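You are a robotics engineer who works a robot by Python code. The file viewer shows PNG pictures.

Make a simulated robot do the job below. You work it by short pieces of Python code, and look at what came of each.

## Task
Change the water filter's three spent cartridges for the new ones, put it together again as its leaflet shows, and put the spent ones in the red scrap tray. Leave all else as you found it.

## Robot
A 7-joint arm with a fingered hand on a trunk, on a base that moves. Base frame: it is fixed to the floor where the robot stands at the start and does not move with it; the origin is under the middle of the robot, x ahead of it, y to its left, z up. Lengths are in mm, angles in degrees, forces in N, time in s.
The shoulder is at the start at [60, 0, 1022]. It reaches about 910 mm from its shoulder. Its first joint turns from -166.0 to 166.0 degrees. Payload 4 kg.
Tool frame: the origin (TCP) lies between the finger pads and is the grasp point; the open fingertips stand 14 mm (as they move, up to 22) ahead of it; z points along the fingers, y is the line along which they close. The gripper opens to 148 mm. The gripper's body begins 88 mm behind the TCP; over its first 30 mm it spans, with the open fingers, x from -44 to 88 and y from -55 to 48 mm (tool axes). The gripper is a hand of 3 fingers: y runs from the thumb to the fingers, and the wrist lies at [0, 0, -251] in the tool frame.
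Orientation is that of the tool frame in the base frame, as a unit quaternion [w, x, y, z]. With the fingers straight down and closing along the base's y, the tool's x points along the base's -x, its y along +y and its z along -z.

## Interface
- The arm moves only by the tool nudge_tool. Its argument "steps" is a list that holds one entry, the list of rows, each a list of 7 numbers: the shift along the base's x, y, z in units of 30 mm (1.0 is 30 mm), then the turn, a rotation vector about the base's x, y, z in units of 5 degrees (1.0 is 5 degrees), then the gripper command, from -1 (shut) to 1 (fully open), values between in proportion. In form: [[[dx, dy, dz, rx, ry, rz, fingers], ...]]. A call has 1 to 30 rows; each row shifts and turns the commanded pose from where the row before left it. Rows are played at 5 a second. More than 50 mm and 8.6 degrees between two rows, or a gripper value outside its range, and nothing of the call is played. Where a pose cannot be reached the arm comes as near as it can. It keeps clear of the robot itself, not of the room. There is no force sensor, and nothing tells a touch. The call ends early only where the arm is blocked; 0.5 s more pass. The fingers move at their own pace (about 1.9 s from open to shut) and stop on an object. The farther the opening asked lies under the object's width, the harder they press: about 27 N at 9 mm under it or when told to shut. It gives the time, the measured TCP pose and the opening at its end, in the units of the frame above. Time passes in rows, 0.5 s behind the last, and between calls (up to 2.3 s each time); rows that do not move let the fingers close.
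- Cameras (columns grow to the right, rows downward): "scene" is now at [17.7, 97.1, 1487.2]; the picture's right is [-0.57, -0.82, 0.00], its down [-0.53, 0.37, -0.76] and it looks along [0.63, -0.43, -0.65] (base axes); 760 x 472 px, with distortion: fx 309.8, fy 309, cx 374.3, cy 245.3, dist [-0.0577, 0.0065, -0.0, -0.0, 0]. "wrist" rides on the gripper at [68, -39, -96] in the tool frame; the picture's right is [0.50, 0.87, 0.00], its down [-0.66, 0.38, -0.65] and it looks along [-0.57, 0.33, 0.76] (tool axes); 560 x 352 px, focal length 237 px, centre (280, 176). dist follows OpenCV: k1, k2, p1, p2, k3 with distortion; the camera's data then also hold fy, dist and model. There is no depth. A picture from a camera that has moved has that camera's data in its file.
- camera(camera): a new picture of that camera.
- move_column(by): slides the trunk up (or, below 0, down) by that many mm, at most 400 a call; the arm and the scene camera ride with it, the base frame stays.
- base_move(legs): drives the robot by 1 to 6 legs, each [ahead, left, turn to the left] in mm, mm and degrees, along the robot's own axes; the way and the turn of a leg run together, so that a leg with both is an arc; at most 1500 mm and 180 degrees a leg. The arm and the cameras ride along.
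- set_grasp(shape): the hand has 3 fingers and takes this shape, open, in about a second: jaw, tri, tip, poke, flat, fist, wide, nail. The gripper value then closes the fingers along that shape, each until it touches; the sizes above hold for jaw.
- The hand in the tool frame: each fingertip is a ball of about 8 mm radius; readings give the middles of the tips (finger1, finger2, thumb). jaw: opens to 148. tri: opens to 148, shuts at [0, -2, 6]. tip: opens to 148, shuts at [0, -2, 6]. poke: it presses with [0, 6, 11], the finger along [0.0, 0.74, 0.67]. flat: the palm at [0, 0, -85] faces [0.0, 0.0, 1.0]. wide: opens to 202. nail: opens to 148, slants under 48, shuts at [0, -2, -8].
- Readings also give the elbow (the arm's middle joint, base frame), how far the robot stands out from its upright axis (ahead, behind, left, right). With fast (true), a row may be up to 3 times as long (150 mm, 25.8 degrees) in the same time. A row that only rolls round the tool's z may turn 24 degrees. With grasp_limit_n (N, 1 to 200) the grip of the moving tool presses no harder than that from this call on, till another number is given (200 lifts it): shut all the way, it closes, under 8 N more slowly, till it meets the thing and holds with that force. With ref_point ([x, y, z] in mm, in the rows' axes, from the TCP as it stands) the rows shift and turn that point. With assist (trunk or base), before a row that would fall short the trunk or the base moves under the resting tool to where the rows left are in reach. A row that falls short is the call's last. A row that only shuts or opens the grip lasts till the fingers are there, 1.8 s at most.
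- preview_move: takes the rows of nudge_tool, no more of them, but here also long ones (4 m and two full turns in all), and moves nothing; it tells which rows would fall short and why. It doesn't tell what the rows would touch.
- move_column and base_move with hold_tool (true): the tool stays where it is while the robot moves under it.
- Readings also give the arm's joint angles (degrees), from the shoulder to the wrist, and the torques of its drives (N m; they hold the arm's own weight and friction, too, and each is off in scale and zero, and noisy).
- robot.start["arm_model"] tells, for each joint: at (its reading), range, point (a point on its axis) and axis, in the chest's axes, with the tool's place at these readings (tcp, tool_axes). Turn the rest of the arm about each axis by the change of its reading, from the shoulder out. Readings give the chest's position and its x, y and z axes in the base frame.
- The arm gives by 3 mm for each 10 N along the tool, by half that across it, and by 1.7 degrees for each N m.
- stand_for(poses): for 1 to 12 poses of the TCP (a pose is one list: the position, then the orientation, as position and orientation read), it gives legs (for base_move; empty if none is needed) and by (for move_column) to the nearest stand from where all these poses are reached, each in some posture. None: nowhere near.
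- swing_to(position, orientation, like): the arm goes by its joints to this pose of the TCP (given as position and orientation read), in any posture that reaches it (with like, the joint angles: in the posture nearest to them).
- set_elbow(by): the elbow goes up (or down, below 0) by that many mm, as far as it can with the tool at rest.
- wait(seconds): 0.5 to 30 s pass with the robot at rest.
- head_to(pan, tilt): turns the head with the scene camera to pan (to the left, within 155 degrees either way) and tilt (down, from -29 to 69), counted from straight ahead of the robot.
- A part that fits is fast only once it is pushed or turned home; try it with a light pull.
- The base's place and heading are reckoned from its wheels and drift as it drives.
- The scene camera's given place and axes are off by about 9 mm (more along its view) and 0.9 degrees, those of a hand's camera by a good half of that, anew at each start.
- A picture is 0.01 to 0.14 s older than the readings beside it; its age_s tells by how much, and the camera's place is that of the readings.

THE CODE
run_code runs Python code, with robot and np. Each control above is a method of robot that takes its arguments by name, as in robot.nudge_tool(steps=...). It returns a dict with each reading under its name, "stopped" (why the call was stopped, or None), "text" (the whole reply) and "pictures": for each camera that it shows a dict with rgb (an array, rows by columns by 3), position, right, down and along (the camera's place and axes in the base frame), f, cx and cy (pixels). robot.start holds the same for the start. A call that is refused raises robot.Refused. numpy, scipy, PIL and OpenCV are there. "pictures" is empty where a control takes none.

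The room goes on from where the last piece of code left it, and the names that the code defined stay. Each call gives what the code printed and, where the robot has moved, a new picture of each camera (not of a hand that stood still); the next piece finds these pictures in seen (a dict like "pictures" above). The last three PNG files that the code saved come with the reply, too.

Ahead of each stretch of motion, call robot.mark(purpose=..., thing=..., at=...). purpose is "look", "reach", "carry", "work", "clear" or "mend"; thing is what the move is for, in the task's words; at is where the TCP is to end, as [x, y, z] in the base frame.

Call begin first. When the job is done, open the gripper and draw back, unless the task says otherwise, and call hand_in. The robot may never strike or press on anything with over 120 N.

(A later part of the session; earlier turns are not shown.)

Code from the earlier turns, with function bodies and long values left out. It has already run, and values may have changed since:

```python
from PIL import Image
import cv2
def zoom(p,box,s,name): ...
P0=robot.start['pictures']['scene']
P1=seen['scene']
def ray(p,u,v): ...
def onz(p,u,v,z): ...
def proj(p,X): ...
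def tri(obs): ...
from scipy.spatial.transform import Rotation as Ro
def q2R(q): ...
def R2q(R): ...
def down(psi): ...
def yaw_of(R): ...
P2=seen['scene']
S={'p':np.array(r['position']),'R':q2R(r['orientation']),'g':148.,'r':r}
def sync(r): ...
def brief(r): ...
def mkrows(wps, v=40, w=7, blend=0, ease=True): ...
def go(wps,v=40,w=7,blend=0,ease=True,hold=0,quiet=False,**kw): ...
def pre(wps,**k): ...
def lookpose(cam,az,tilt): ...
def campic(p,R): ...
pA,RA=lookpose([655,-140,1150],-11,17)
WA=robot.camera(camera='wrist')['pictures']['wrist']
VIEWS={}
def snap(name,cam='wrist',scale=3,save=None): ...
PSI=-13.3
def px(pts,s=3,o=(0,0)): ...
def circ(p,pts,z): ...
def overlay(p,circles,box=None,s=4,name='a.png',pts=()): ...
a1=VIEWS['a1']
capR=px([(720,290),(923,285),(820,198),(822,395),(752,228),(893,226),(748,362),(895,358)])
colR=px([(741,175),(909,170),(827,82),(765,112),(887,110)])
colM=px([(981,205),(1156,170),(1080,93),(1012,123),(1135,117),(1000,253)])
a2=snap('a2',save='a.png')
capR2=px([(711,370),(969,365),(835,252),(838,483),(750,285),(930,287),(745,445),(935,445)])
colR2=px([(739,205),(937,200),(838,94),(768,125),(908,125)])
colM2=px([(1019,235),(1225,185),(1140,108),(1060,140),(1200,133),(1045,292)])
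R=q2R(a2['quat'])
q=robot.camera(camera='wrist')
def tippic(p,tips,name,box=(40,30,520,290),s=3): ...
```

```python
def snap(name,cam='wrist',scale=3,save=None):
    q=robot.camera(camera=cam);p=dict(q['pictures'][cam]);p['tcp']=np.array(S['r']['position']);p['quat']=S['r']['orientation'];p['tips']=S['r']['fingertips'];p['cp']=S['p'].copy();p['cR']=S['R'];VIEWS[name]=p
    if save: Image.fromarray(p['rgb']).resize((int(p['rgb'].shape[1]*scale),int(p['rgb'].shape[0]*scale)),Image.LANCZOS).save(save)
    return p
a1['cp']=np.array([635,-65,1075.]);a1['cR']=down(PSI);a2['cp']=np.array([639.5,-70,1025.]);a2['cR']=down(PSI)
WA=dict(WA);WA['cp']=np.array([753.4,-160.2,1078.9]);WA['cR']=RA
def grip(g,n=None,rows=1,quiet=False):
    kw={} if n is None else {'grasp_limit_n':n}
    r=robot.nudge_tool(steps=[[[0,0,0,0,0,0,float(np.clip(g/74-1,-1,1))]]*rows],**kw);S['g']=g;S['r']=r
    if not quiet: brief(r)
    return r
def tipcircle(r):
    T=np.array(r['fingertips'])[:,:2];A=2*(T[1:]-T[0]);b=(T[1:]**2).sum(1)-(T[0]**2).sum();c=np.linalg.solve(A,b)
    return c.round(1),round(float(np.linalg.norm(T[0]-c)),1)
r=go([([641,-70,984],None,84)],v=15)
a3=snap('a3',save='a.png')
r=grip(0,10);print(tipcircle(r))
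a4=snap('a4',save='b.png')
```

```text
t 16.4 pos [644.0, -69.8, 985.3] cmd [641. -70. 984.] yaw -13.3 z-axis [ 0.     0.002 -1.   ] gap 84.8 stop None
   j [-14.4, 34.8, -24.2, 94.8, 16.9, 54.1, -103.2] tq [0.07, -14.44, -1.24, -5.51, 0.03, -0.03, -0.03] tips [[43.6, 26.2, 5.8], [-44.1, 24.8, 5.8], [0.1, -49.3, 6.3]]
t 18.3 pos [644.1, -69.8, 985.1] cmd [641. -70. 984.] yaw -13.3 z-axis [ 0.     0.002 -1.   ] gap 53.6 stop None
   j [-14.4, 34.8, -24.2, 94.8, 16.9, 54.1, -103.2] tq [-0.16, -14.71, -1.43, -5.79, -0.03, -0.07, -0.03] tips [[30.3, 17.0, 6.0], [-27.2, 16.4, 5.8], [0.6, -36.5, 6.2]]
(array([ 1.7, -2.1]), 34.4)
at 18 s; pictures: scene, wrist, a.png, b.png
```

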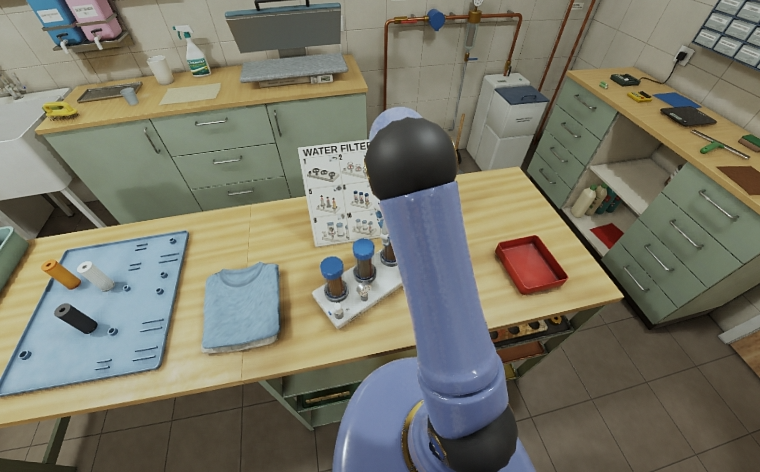

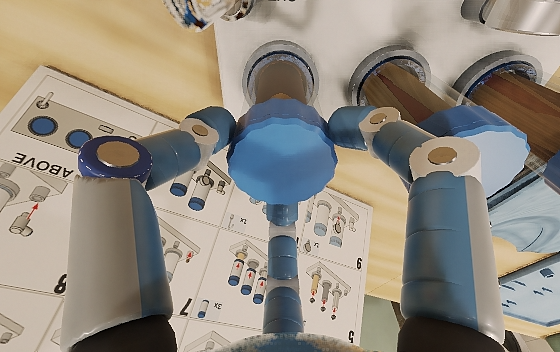

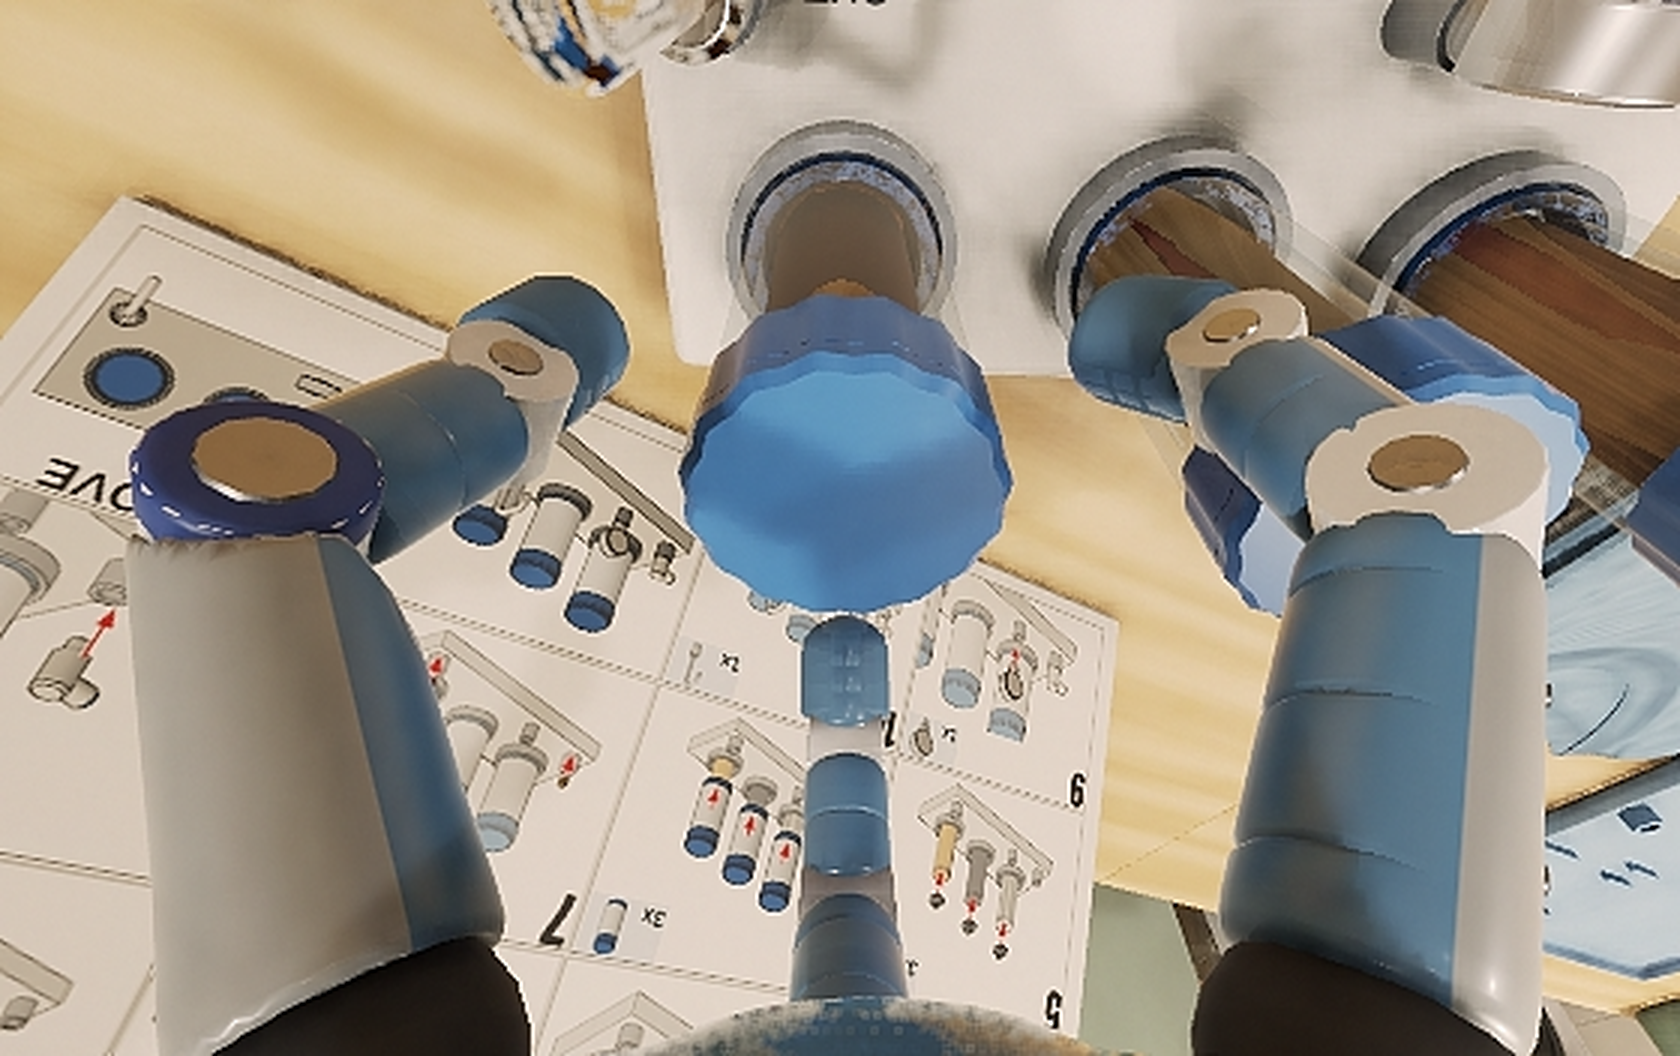

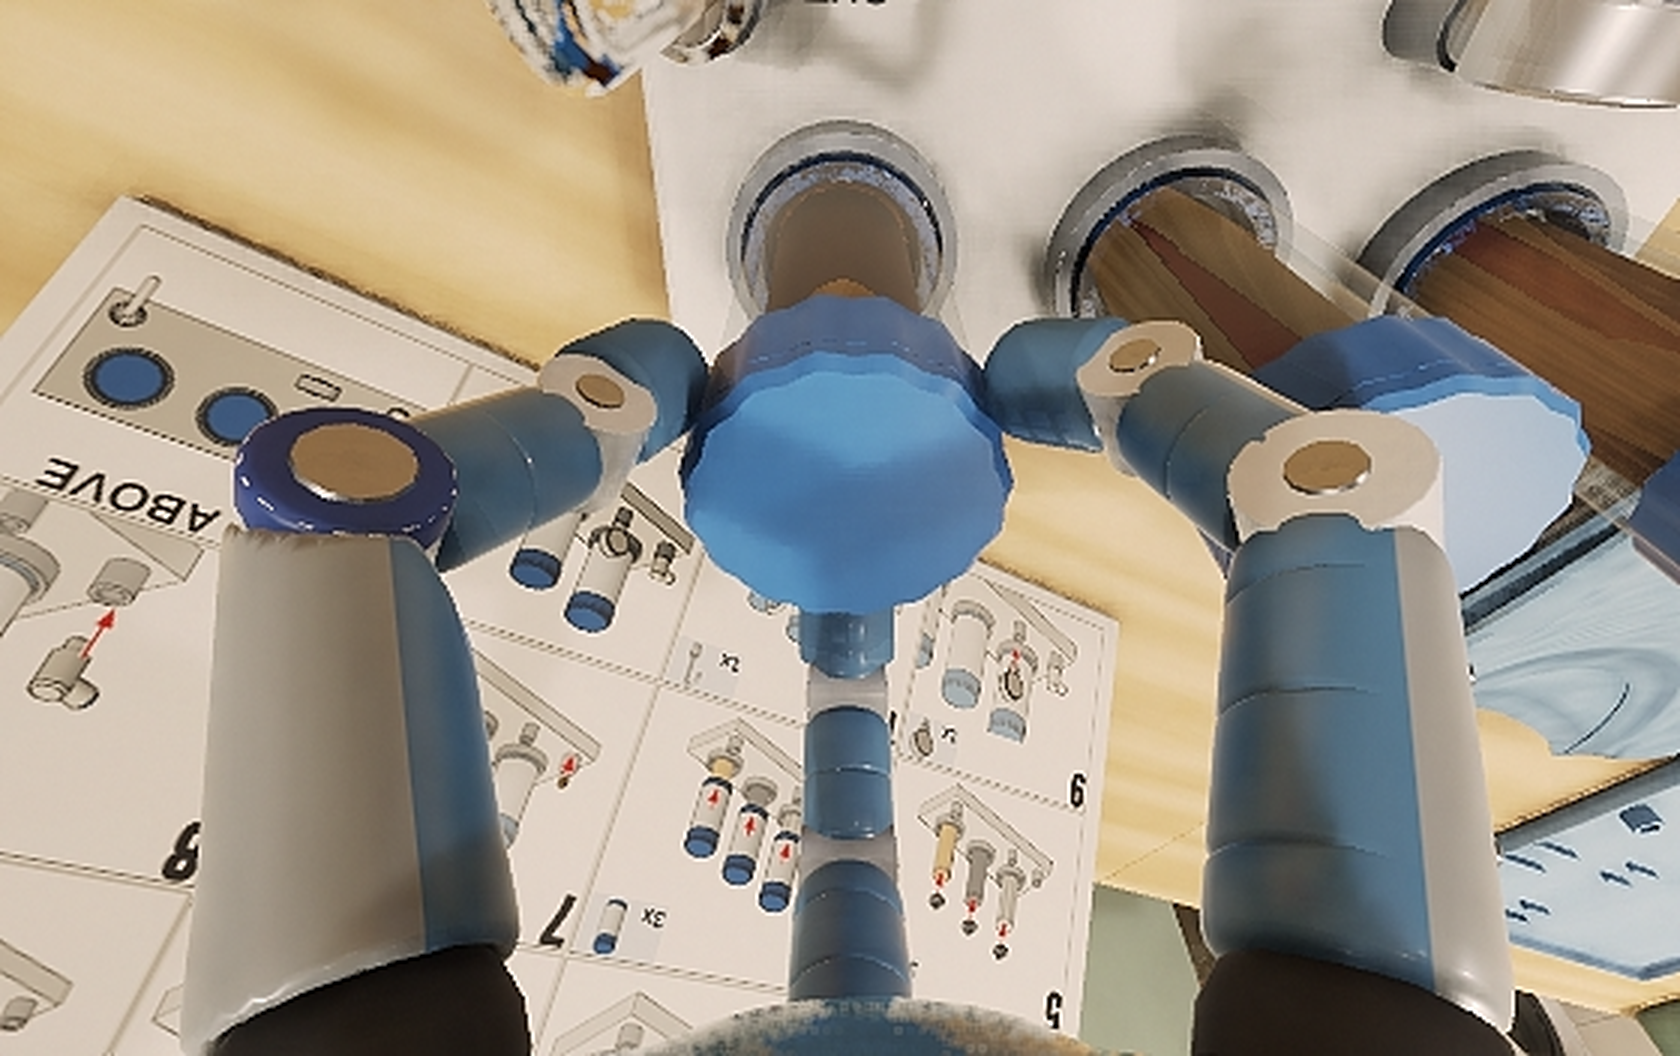

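```python
robot.mark(purpose="work",thing="the right housing",at=[641,-70,990])
S['g']=0
r=go([([641,-70,990],None,None)],v=1.5,ease=False,grasp_limit_n=27)
print(tipcircle(r))
a5=snap('a5',save='a.png')
```

```text
t 19.3 pos [644.1, -70.1, 985.6] cmd [641. -70. 990.] yaw -13.4 z-axis [-0.002  0.004 -1.   ] gap 52.3 stop None
   j [-14.2, 34.7, -24.2, 94.7, 16.8, 54.4, -103.2] tq [-0.65, -22.45, -2.39, -11.2, -0.14, -0.37, 0.05] tips [[29.0, 17.2, 4.9], [-24.8, 15.1, 5.4], [-0.3, -33.7, 5.3]]
(array([ 2.8, -1.6]), 32.3)
at 19 s; pictures: scene, wrist, a.png
```

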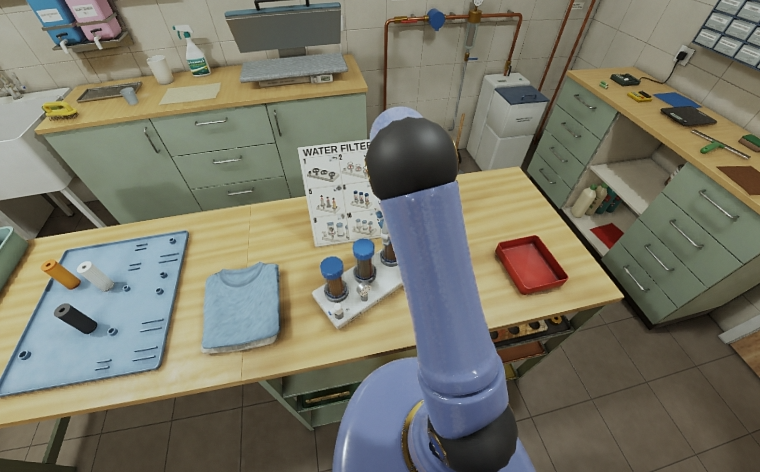

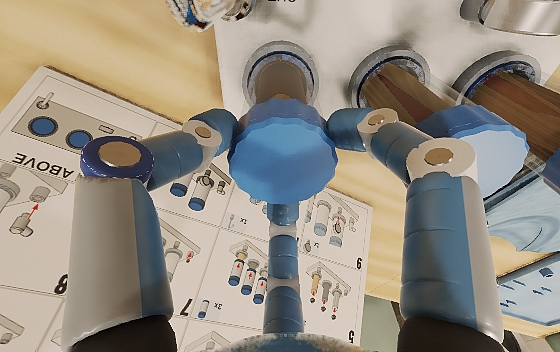

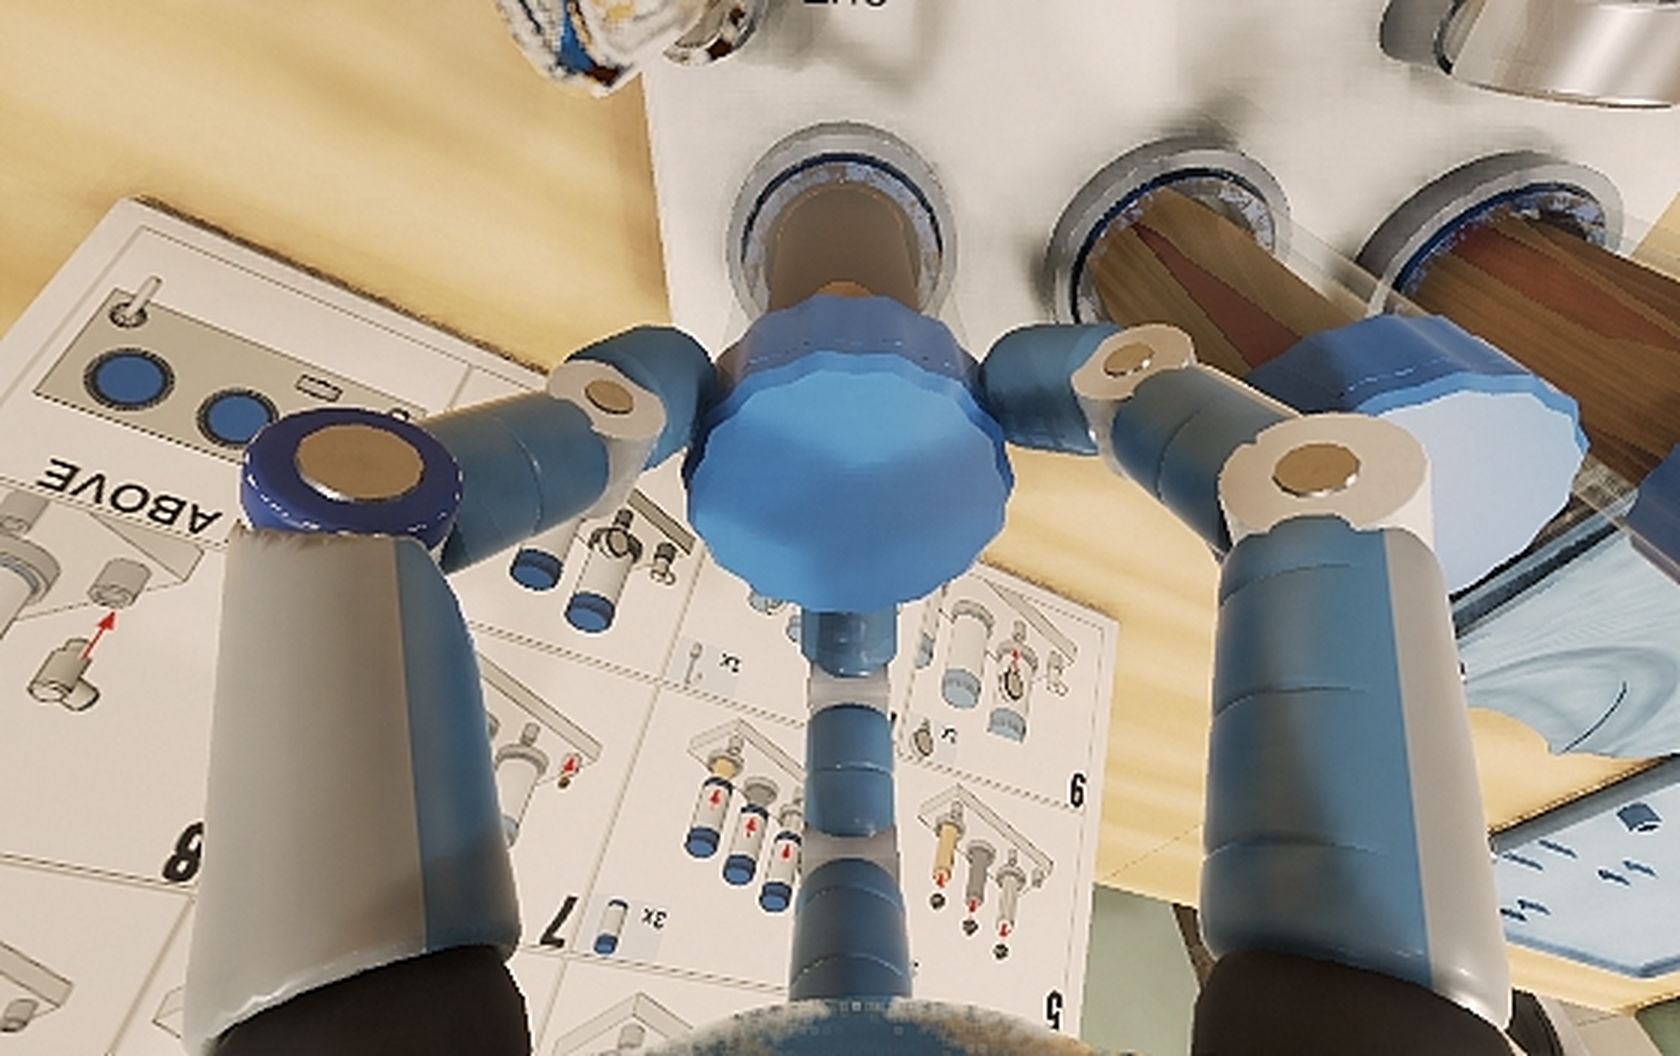

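```python
def turnwps(deg,c_tool,dz=0,n=None):
    c=S['p']+S['R'].apply([c_tool[0],c_tool[1],0]);n=n or max(1,int(abs(deg)/10));w=[]
    for k in range(1,n+1):
        Q=Ro.from_euler('z',deg*k/n,degrees=True);w.append((c+Q.apply(S['p']-c)+[0,0,dz*k/n],Q*S['R'],None))
    return w
robot.mark(purpose="work",thing="the right housing",at=[641,-70,986])
r=go(turnwps(20,(2,-2),dz=-4),v=2,w=5,ease=False)
print(tipcircle(r))
a6=snap('a6',save='a.png')
```

```text
t 20.5 pos [643.6, -69.6, 983.9] cmd [640.3 -69.3 986. ] yaw 6.5 z-axis [-0.002 -0.    -1.   ] gap 52.0 stop None
   j [-11.9, 33.9, -20.5, 95.0, 13.9, 53.5, -120.6] tq [0.24, -17.54, -1.52, -7.4, -0.59, 0.42, -0.25] tips [[25.6, 17.1, 5.2], [-28.5, 14.4, 5.1], [-0.3, -33.7, 5.3]]
(array([-0.6, -1.6]), 32.1)
at 20 s; pictures: scene, wrist, a.png
```

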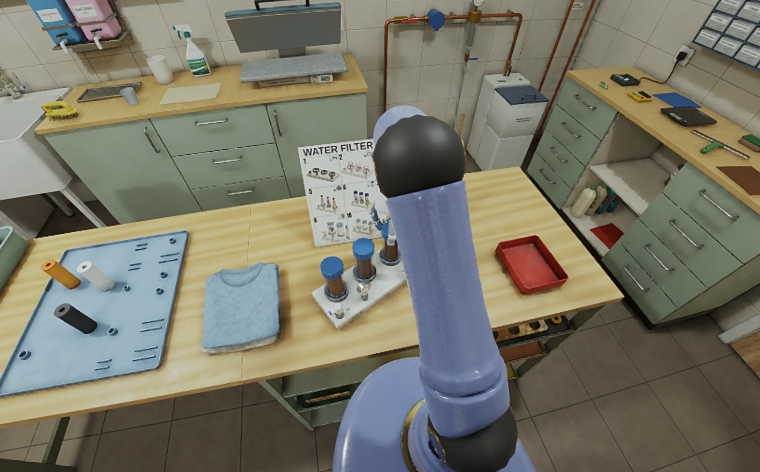

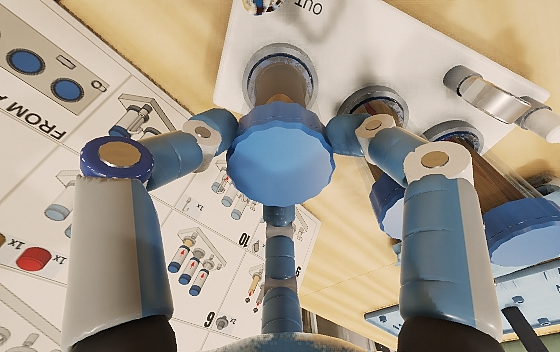

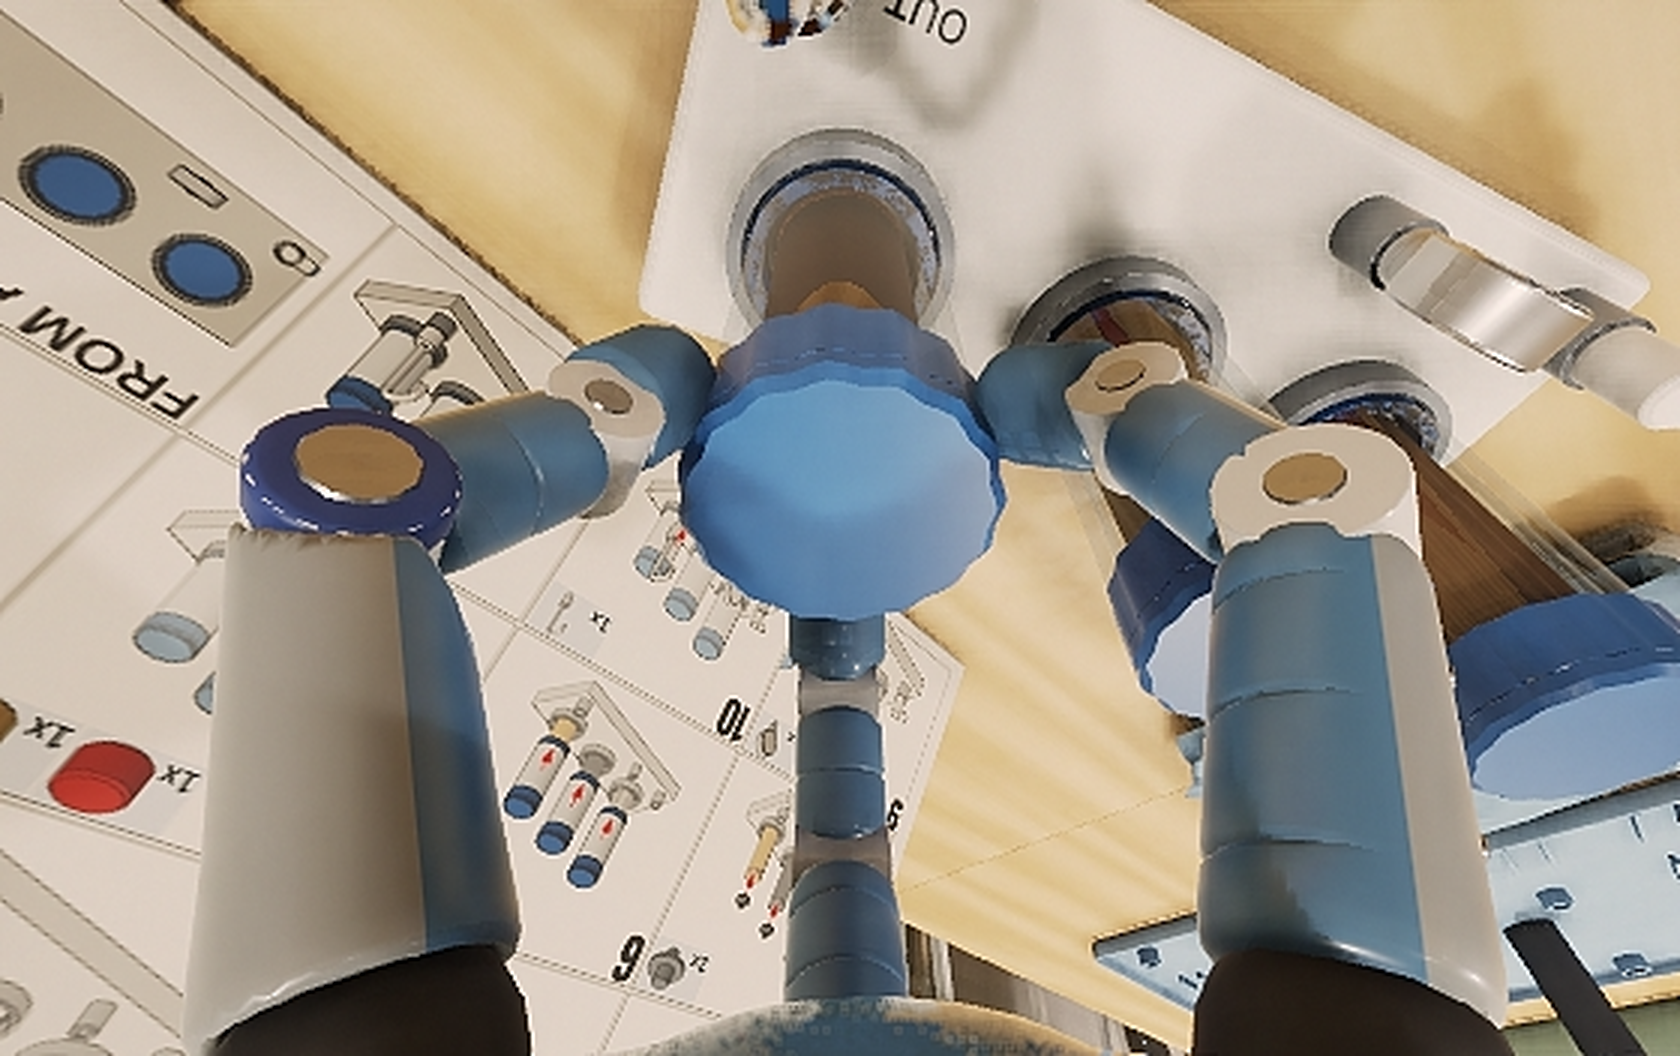

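```python
def side(ps,box,s,name):
    ims=[np.array(Image.fromarray(p['rgb']).crop(box).resize((int((box[2]-box[0])*s),int((box[3]-box[1])*s)),Image.LANCZOS)) for p in ps]
    Image.fromarray(np.concatenate(ims,1)).save(name)
side([a5,a6],(220,35,345,215),6,'a.png')
s6=snap('s6','scene')
side([P2,s6],(300,215,440,335),5,'b.png')
print(S['r']['text'])
```

```text
time: 20.5
position: [643.6, -69.6, 983.9]
orientation: [-0.001, -0.057, 0.998, 0.0]
finger_gap: 52.0
shape: jaw
fingertips: [[25.6, 17.1, 5.2], [-28.5, 14.4, 5.1], [-0.3, -33.7, 5.3]]
joint angles: [-11.9, 33.9, -20.5, 95.0, 13.9, 53.5, -120.6]
joint torques: [0.24, -17.54, -1.52, -7.4, -0.59, 0.42, -0.25]
elbow: [381.0, 34.3, 1402.4]
joints allow a turn about the tool's z of: [330.0, -100.0]
trunk travel left (down, up): [-574.0, 16.0]
robot x, y, heading: [105.8, 57.5, -10.3]
stands out: [606.0, 353.0, 324.0, 295.0]
chest position: [106.8, 56.7, 1139.6]
chest axes: [[0.9833, -0.182, -0.0006], [0.182, 0.9833, -0.0003], [0.0006, 0.0002, 1.0]]
head pan, tilt: [-12.1, 49.9]
at 20 s; pictures: a.png, b.png
```

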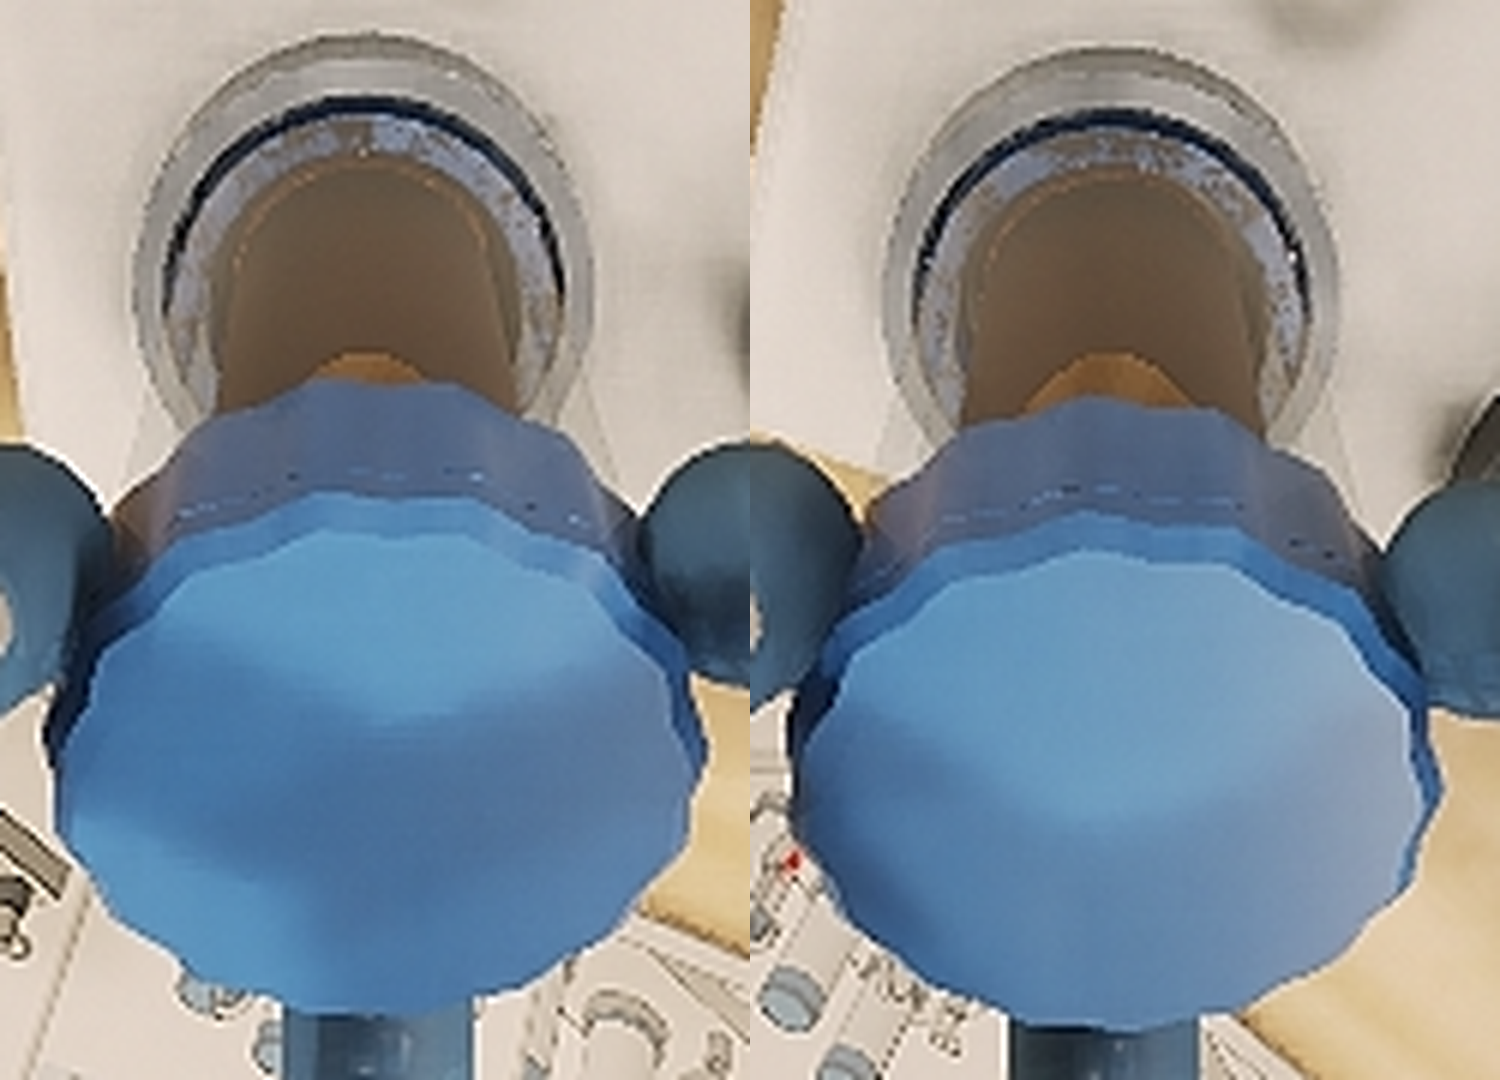

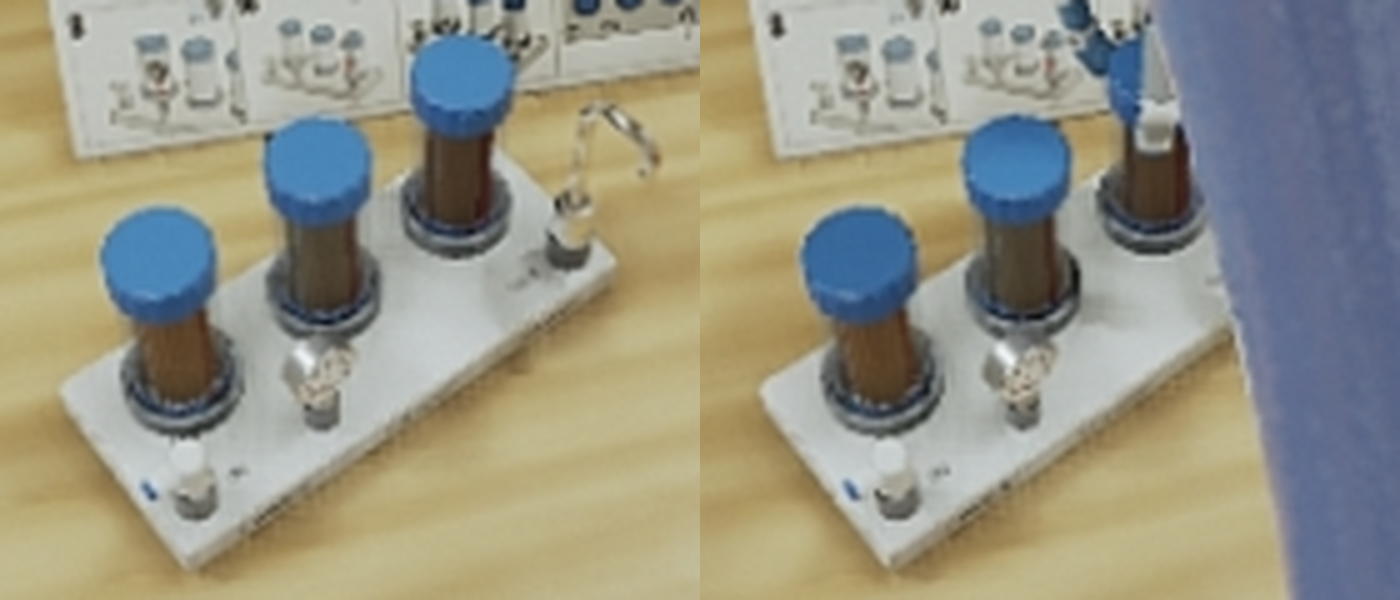

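```python
robot.mark(purpose="work",thing="the right housing",at=[641,-70,988])
r=go(turnwps(35,(0,-1.5),dz=1),v=2,w=7,ease=False)
print(tipcircle(r))
a7=snap('a7',save='a.png')
```

```text
t 21.8 pos [645.0, -67.7, 984.4] cmd [639.5 -69.6 987. ] yaw 41.9 z-axis [-0.008  0.003 -1.   ] gap 51.6 stop None
   j [-5.0, 33.0, -11.1, 94.6, 7.7, 53.6, -151.3] tq [2.39, -20.02, -2.26, -9.41, -1.33, -0.44, -0.06] tips [[30.2, 15.9, 6.6], [-23.9, 16.2, 4.9], [-0.3, -33.7, 5.3]]
(array([ 3.1, -1.6]), 32.3)
at 22 s; pictures: scene, wrist, a.png
```

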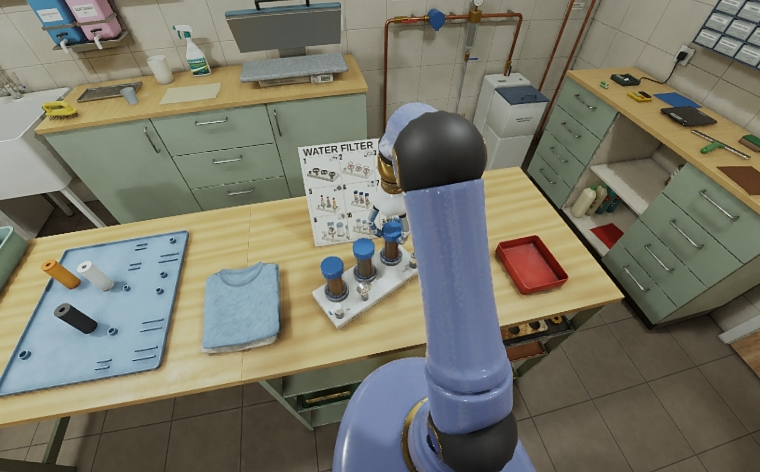

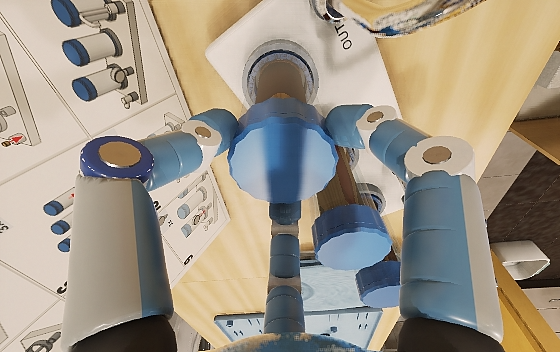

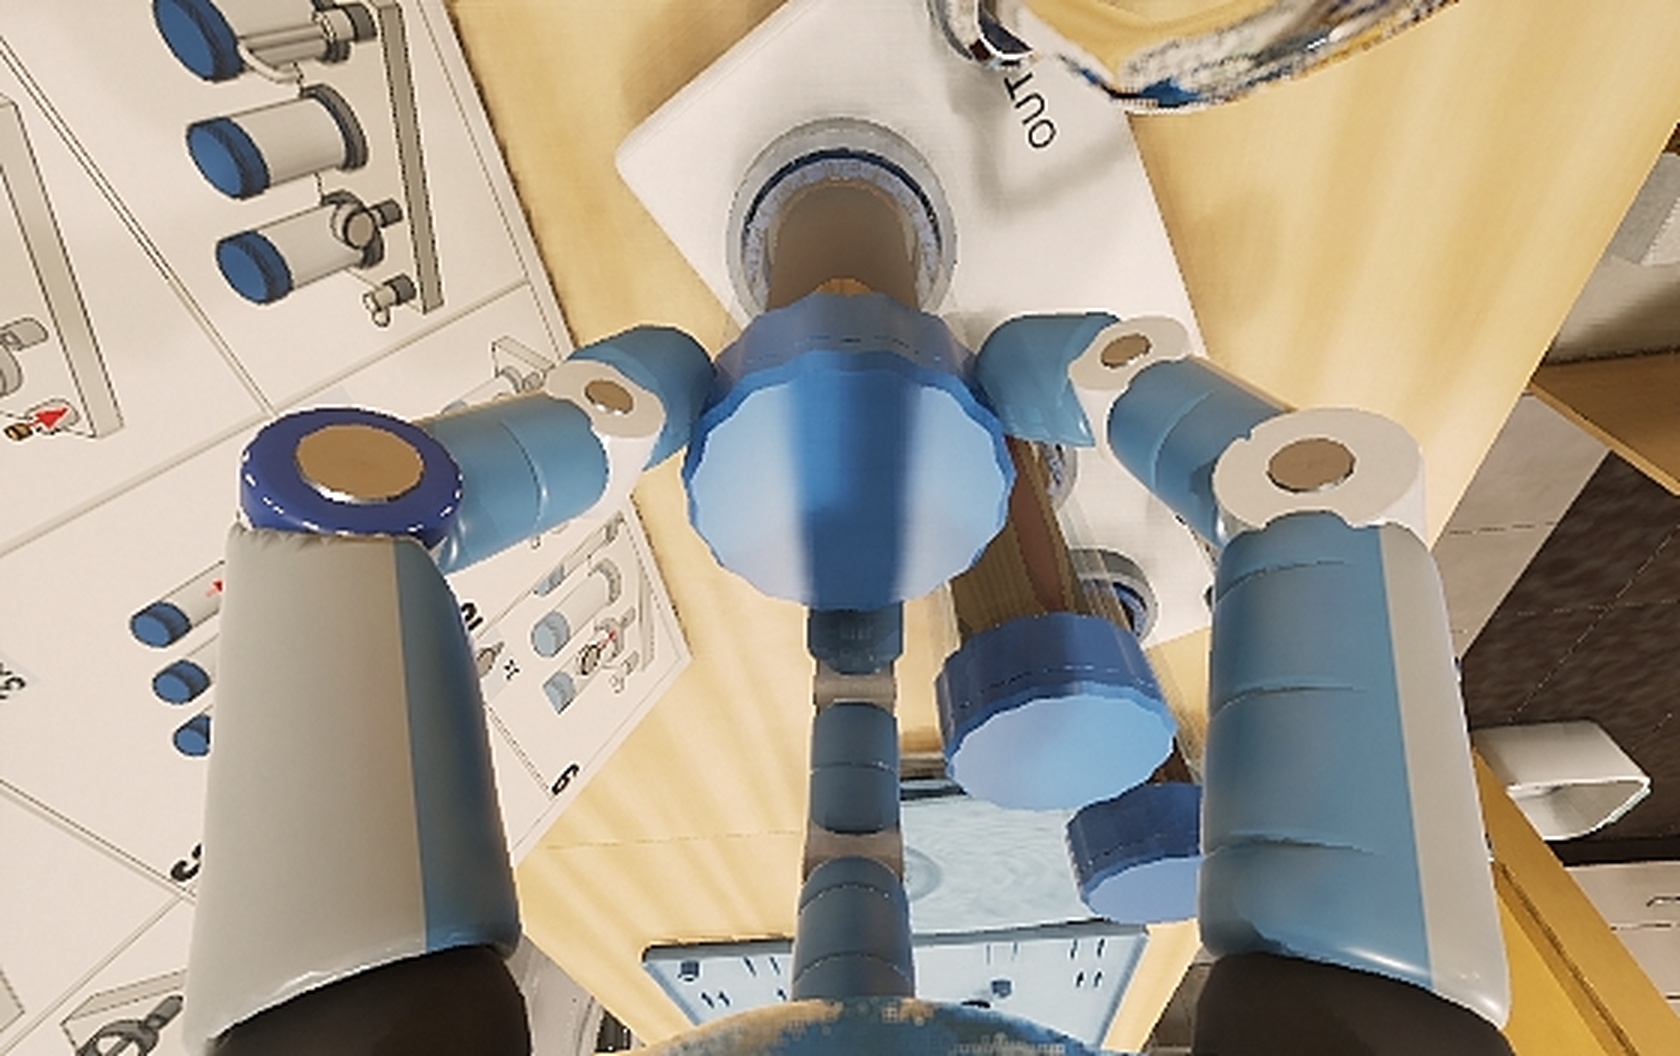

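```python
r=go([([640.3,-69.3,987.5],down(62),None),([640.3,-69.3,988],down(82),None)],v=2,w=7,ease=False)
print(tipcircle(r));print(r['text'])
a8=snap('a8',save='a.png')
```

```text
t 23.3 pos [640.9, -68.2, 986.7] cmd [640.3 -69.3 988. ] yaw 82.1 z-axis [-0.003 -0.005 -1.   ] gap 51.6 stop None
   j [20.6, 34.3, 24.2, 95.3, -16.9, 54.2, -172.7] tq [1.18, -19.9, 1.23, -10.41, -1.08, -1.2, -0.04] tips [[29.9, 16.9, 6.2], [-23.9, 14.7, 5.2], [-0.3, -33.7, 5.3]]
(array([ 3.7, -1.8]), 32.2)
time: 23.3
position: [640.9, -68.2, 986.7]
orientation: [-0.003, -0.657, 0.754, -0.001]
finger_gap: 51.6
shape: jaw
fingertips: [[29.9, 16.9, 6.2], [-23.9, 14.7, 5.2], [-0.3, -33.7, 5.3]]
joint angles: [20.6, 34.3, 24.2, 95.3, -16.9, 54.2, -172.7]
joint torques: [1.18, -19.9, 1.23, -10.41, -1.08, -1.2, -0.04]
elbow: [358.6, -53.5, 1397.9]
joints allow a turn about the tool's z of: [360.0, -30.0]
trunk travel left (down, up): [-574.0, 16.0]
robot x, y, heading: [105.8, 57.6, -10.3]
stands out: [622.0, 353.0, 324.0, 295.0]
chest position: [106.6, 56.6, 1140.3]
chest axes: [[0.9833, -0.1818, -0.0005], [0.1818, 0.9833, -0.0002], [0.0005, 0.0002, 1.0]]
head pan, tilt: [-12.1, 49.9]
at 23 s; pictures: scene, wrist, a.png
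```

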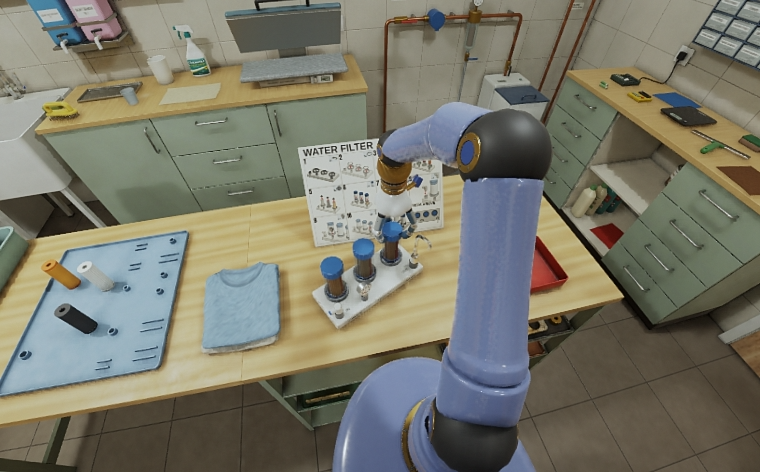

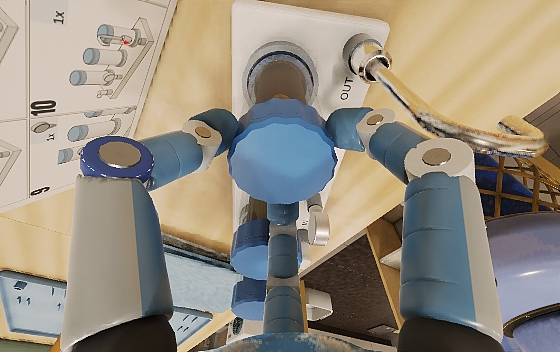

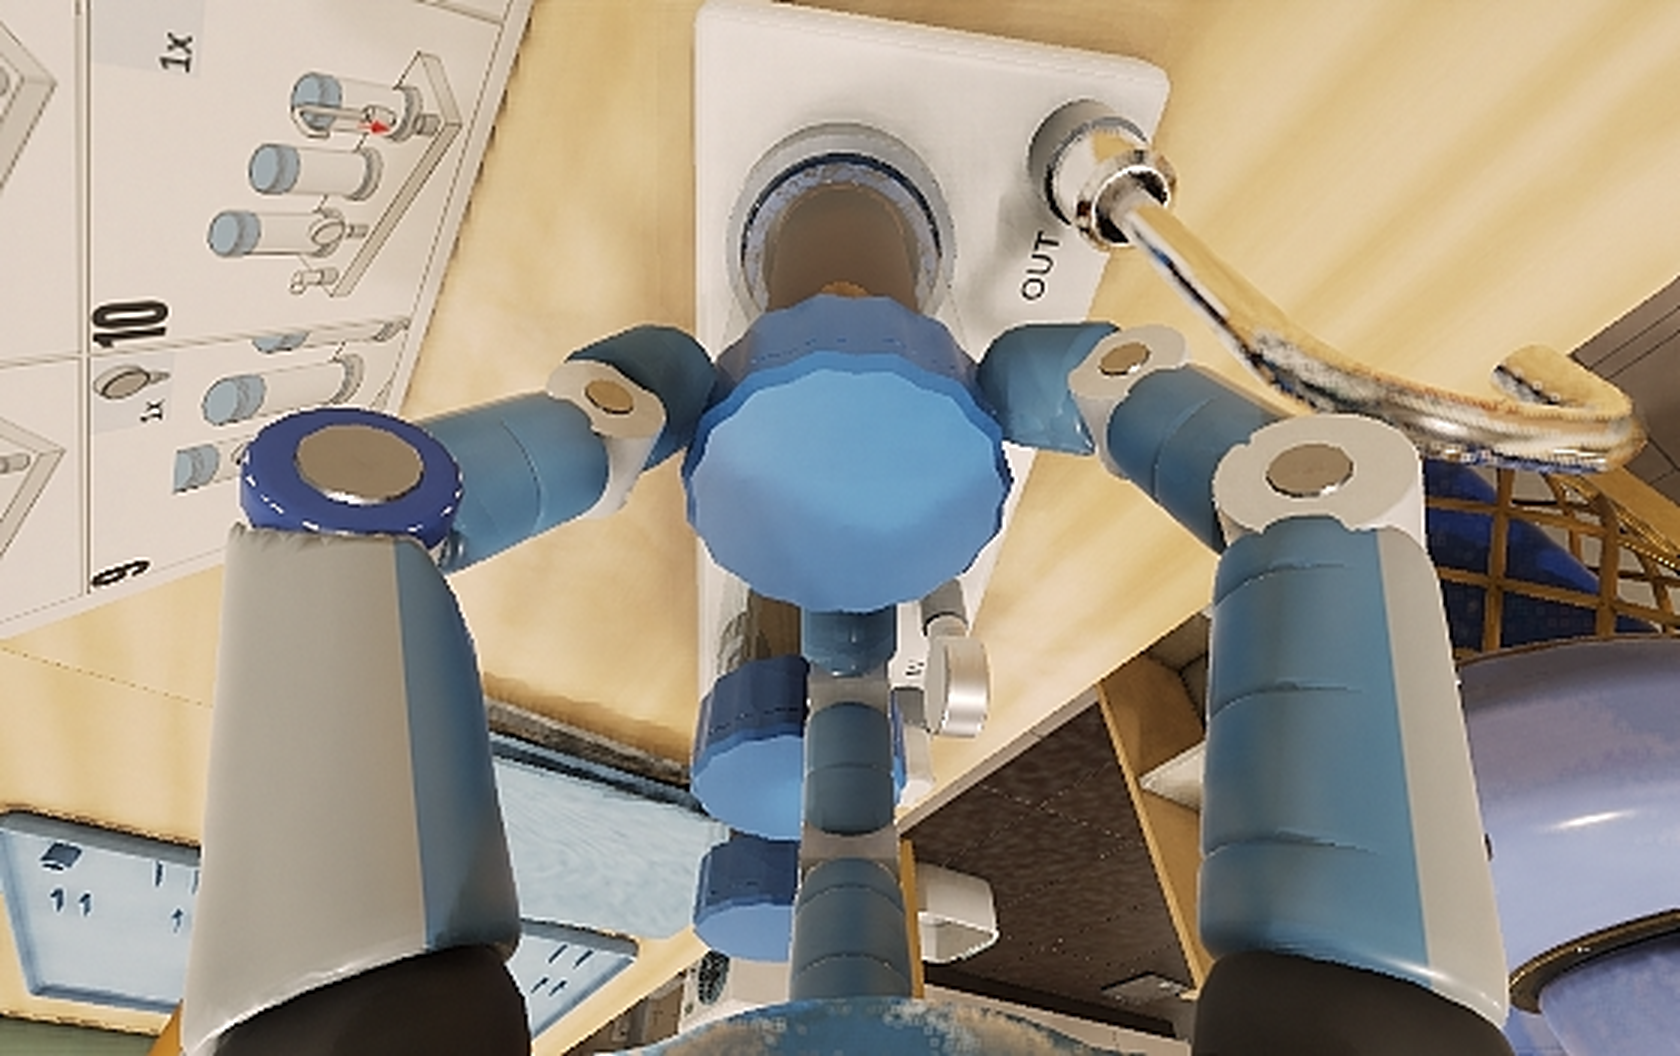

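```python
side([a4,a5,a7,a8],(238,35,324,115),5,'a.png')
def prof(p,v0,v1,u0,u1): return p['rgb'][v0:v1,u0:u1].astype(float).mean(1)
import matplotlib; matplotlib.use('Agg'); import matplotlib.pyplot as plt
fig,ax=plt.subplots(2,1,figsize=(13,9))
for n,p in (('a4',a4),('a5',a5),('a7',a7),('a8',a8)):
    ax[0].plot(range(34,104),prof(p,34,104,277,285)[:,0],label=n)
    ax[1].plot(range(232,330),p['rgb'][79:85,232:330].astype(float).mean(0)[:,0],label=n)
ax[0].legend();plt.savefig('b.png')
```

```text
Traceback (most recent call last):
  File "code24", line 4, in <module>
    import matplotlib; matplotlib.use('Agg'); import matplotlib.pyplot as plt
    ^^^^^^^^^^^^^^^^^
ModuleNotFoundError: No module named 'matplotlib'
at 23 s; pictures: a.png
```

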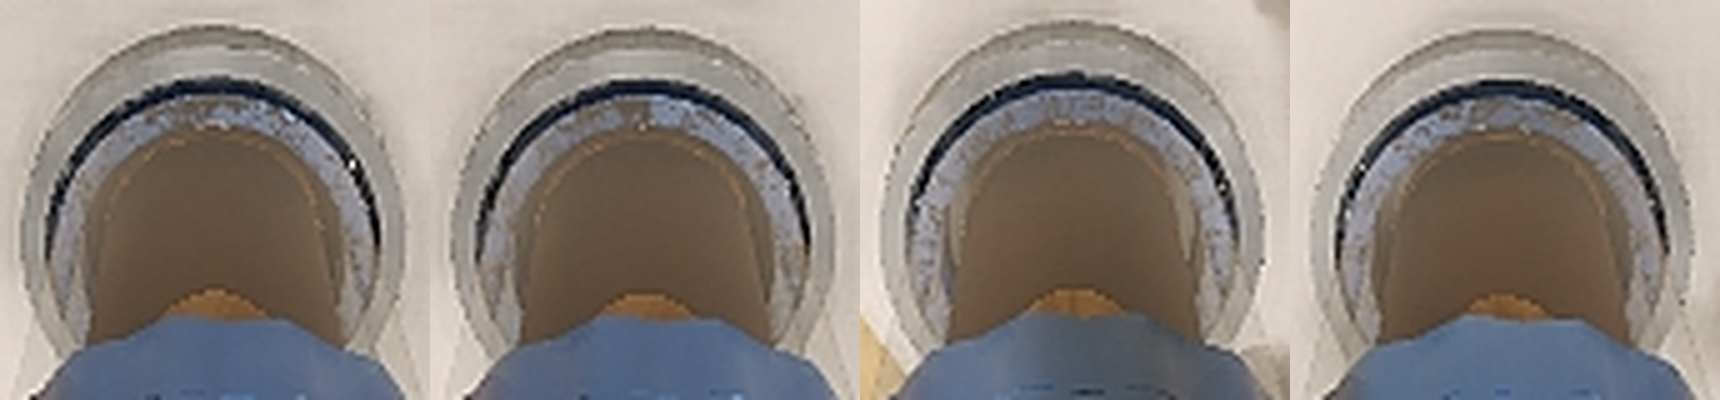

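```python
print(onz(a8,1078/3,150/3,857),onz(a8,1128/3,195/3,900))
for z in (940,960,980): print(z,onz(a8,1255/3,360/3,z).round(),onz(a8,1450/3,430/3,z).round())
print(tri([(a8,1530/3,368/3),(P0,329,251),(P1,574.5,283),(P2,430,249)]))
print(tri([(a8,1400/3,420/3),(P0,322,239),(P1,568,263.5),(P2,420,236)]))
c=np.array([640.9,-71.3,985])
w=[(c-down(a).apply([1.5,-1.6,0]),down(a),66) for a in np.linspace(82,-140,12)]
pre(w,v=10,w=20)
```

```text
[ 587.85258282 -119.00612081  857.        ] [ 586.92100845 -119.20632334  900.        ]
940 [ 558. -106.  940.] [ 502. -109.  940.]
960 [ 574. -111.  960.] [ 526. -113.  960.]
980 [ 590. -115.  980.] [ 550. -118.  980.]
(array([ 555.49699127, -133.94743556,  986.61642575]), [array([ 6.6, -4.2]), array([-1.8, -0.8]), array([1.3, 1.2]), array([-0.7,  0.7])])
(array([ 588.92709427, -124.34792885, 1006.38373884]), [array([ 3.9, -5.4]), array([-5.4, -0.6]), array([4. , 2.8]), array([0.6, 0.4])])
18 every row is in reach
fingertips at the last pose, as now bent (base frame): [[676.0, -68.0, 980.0], [634.0, -101.0, 981.0], [621.0, -47.0, 981.0]]
at 23 s; pictures: scene, wrist
```

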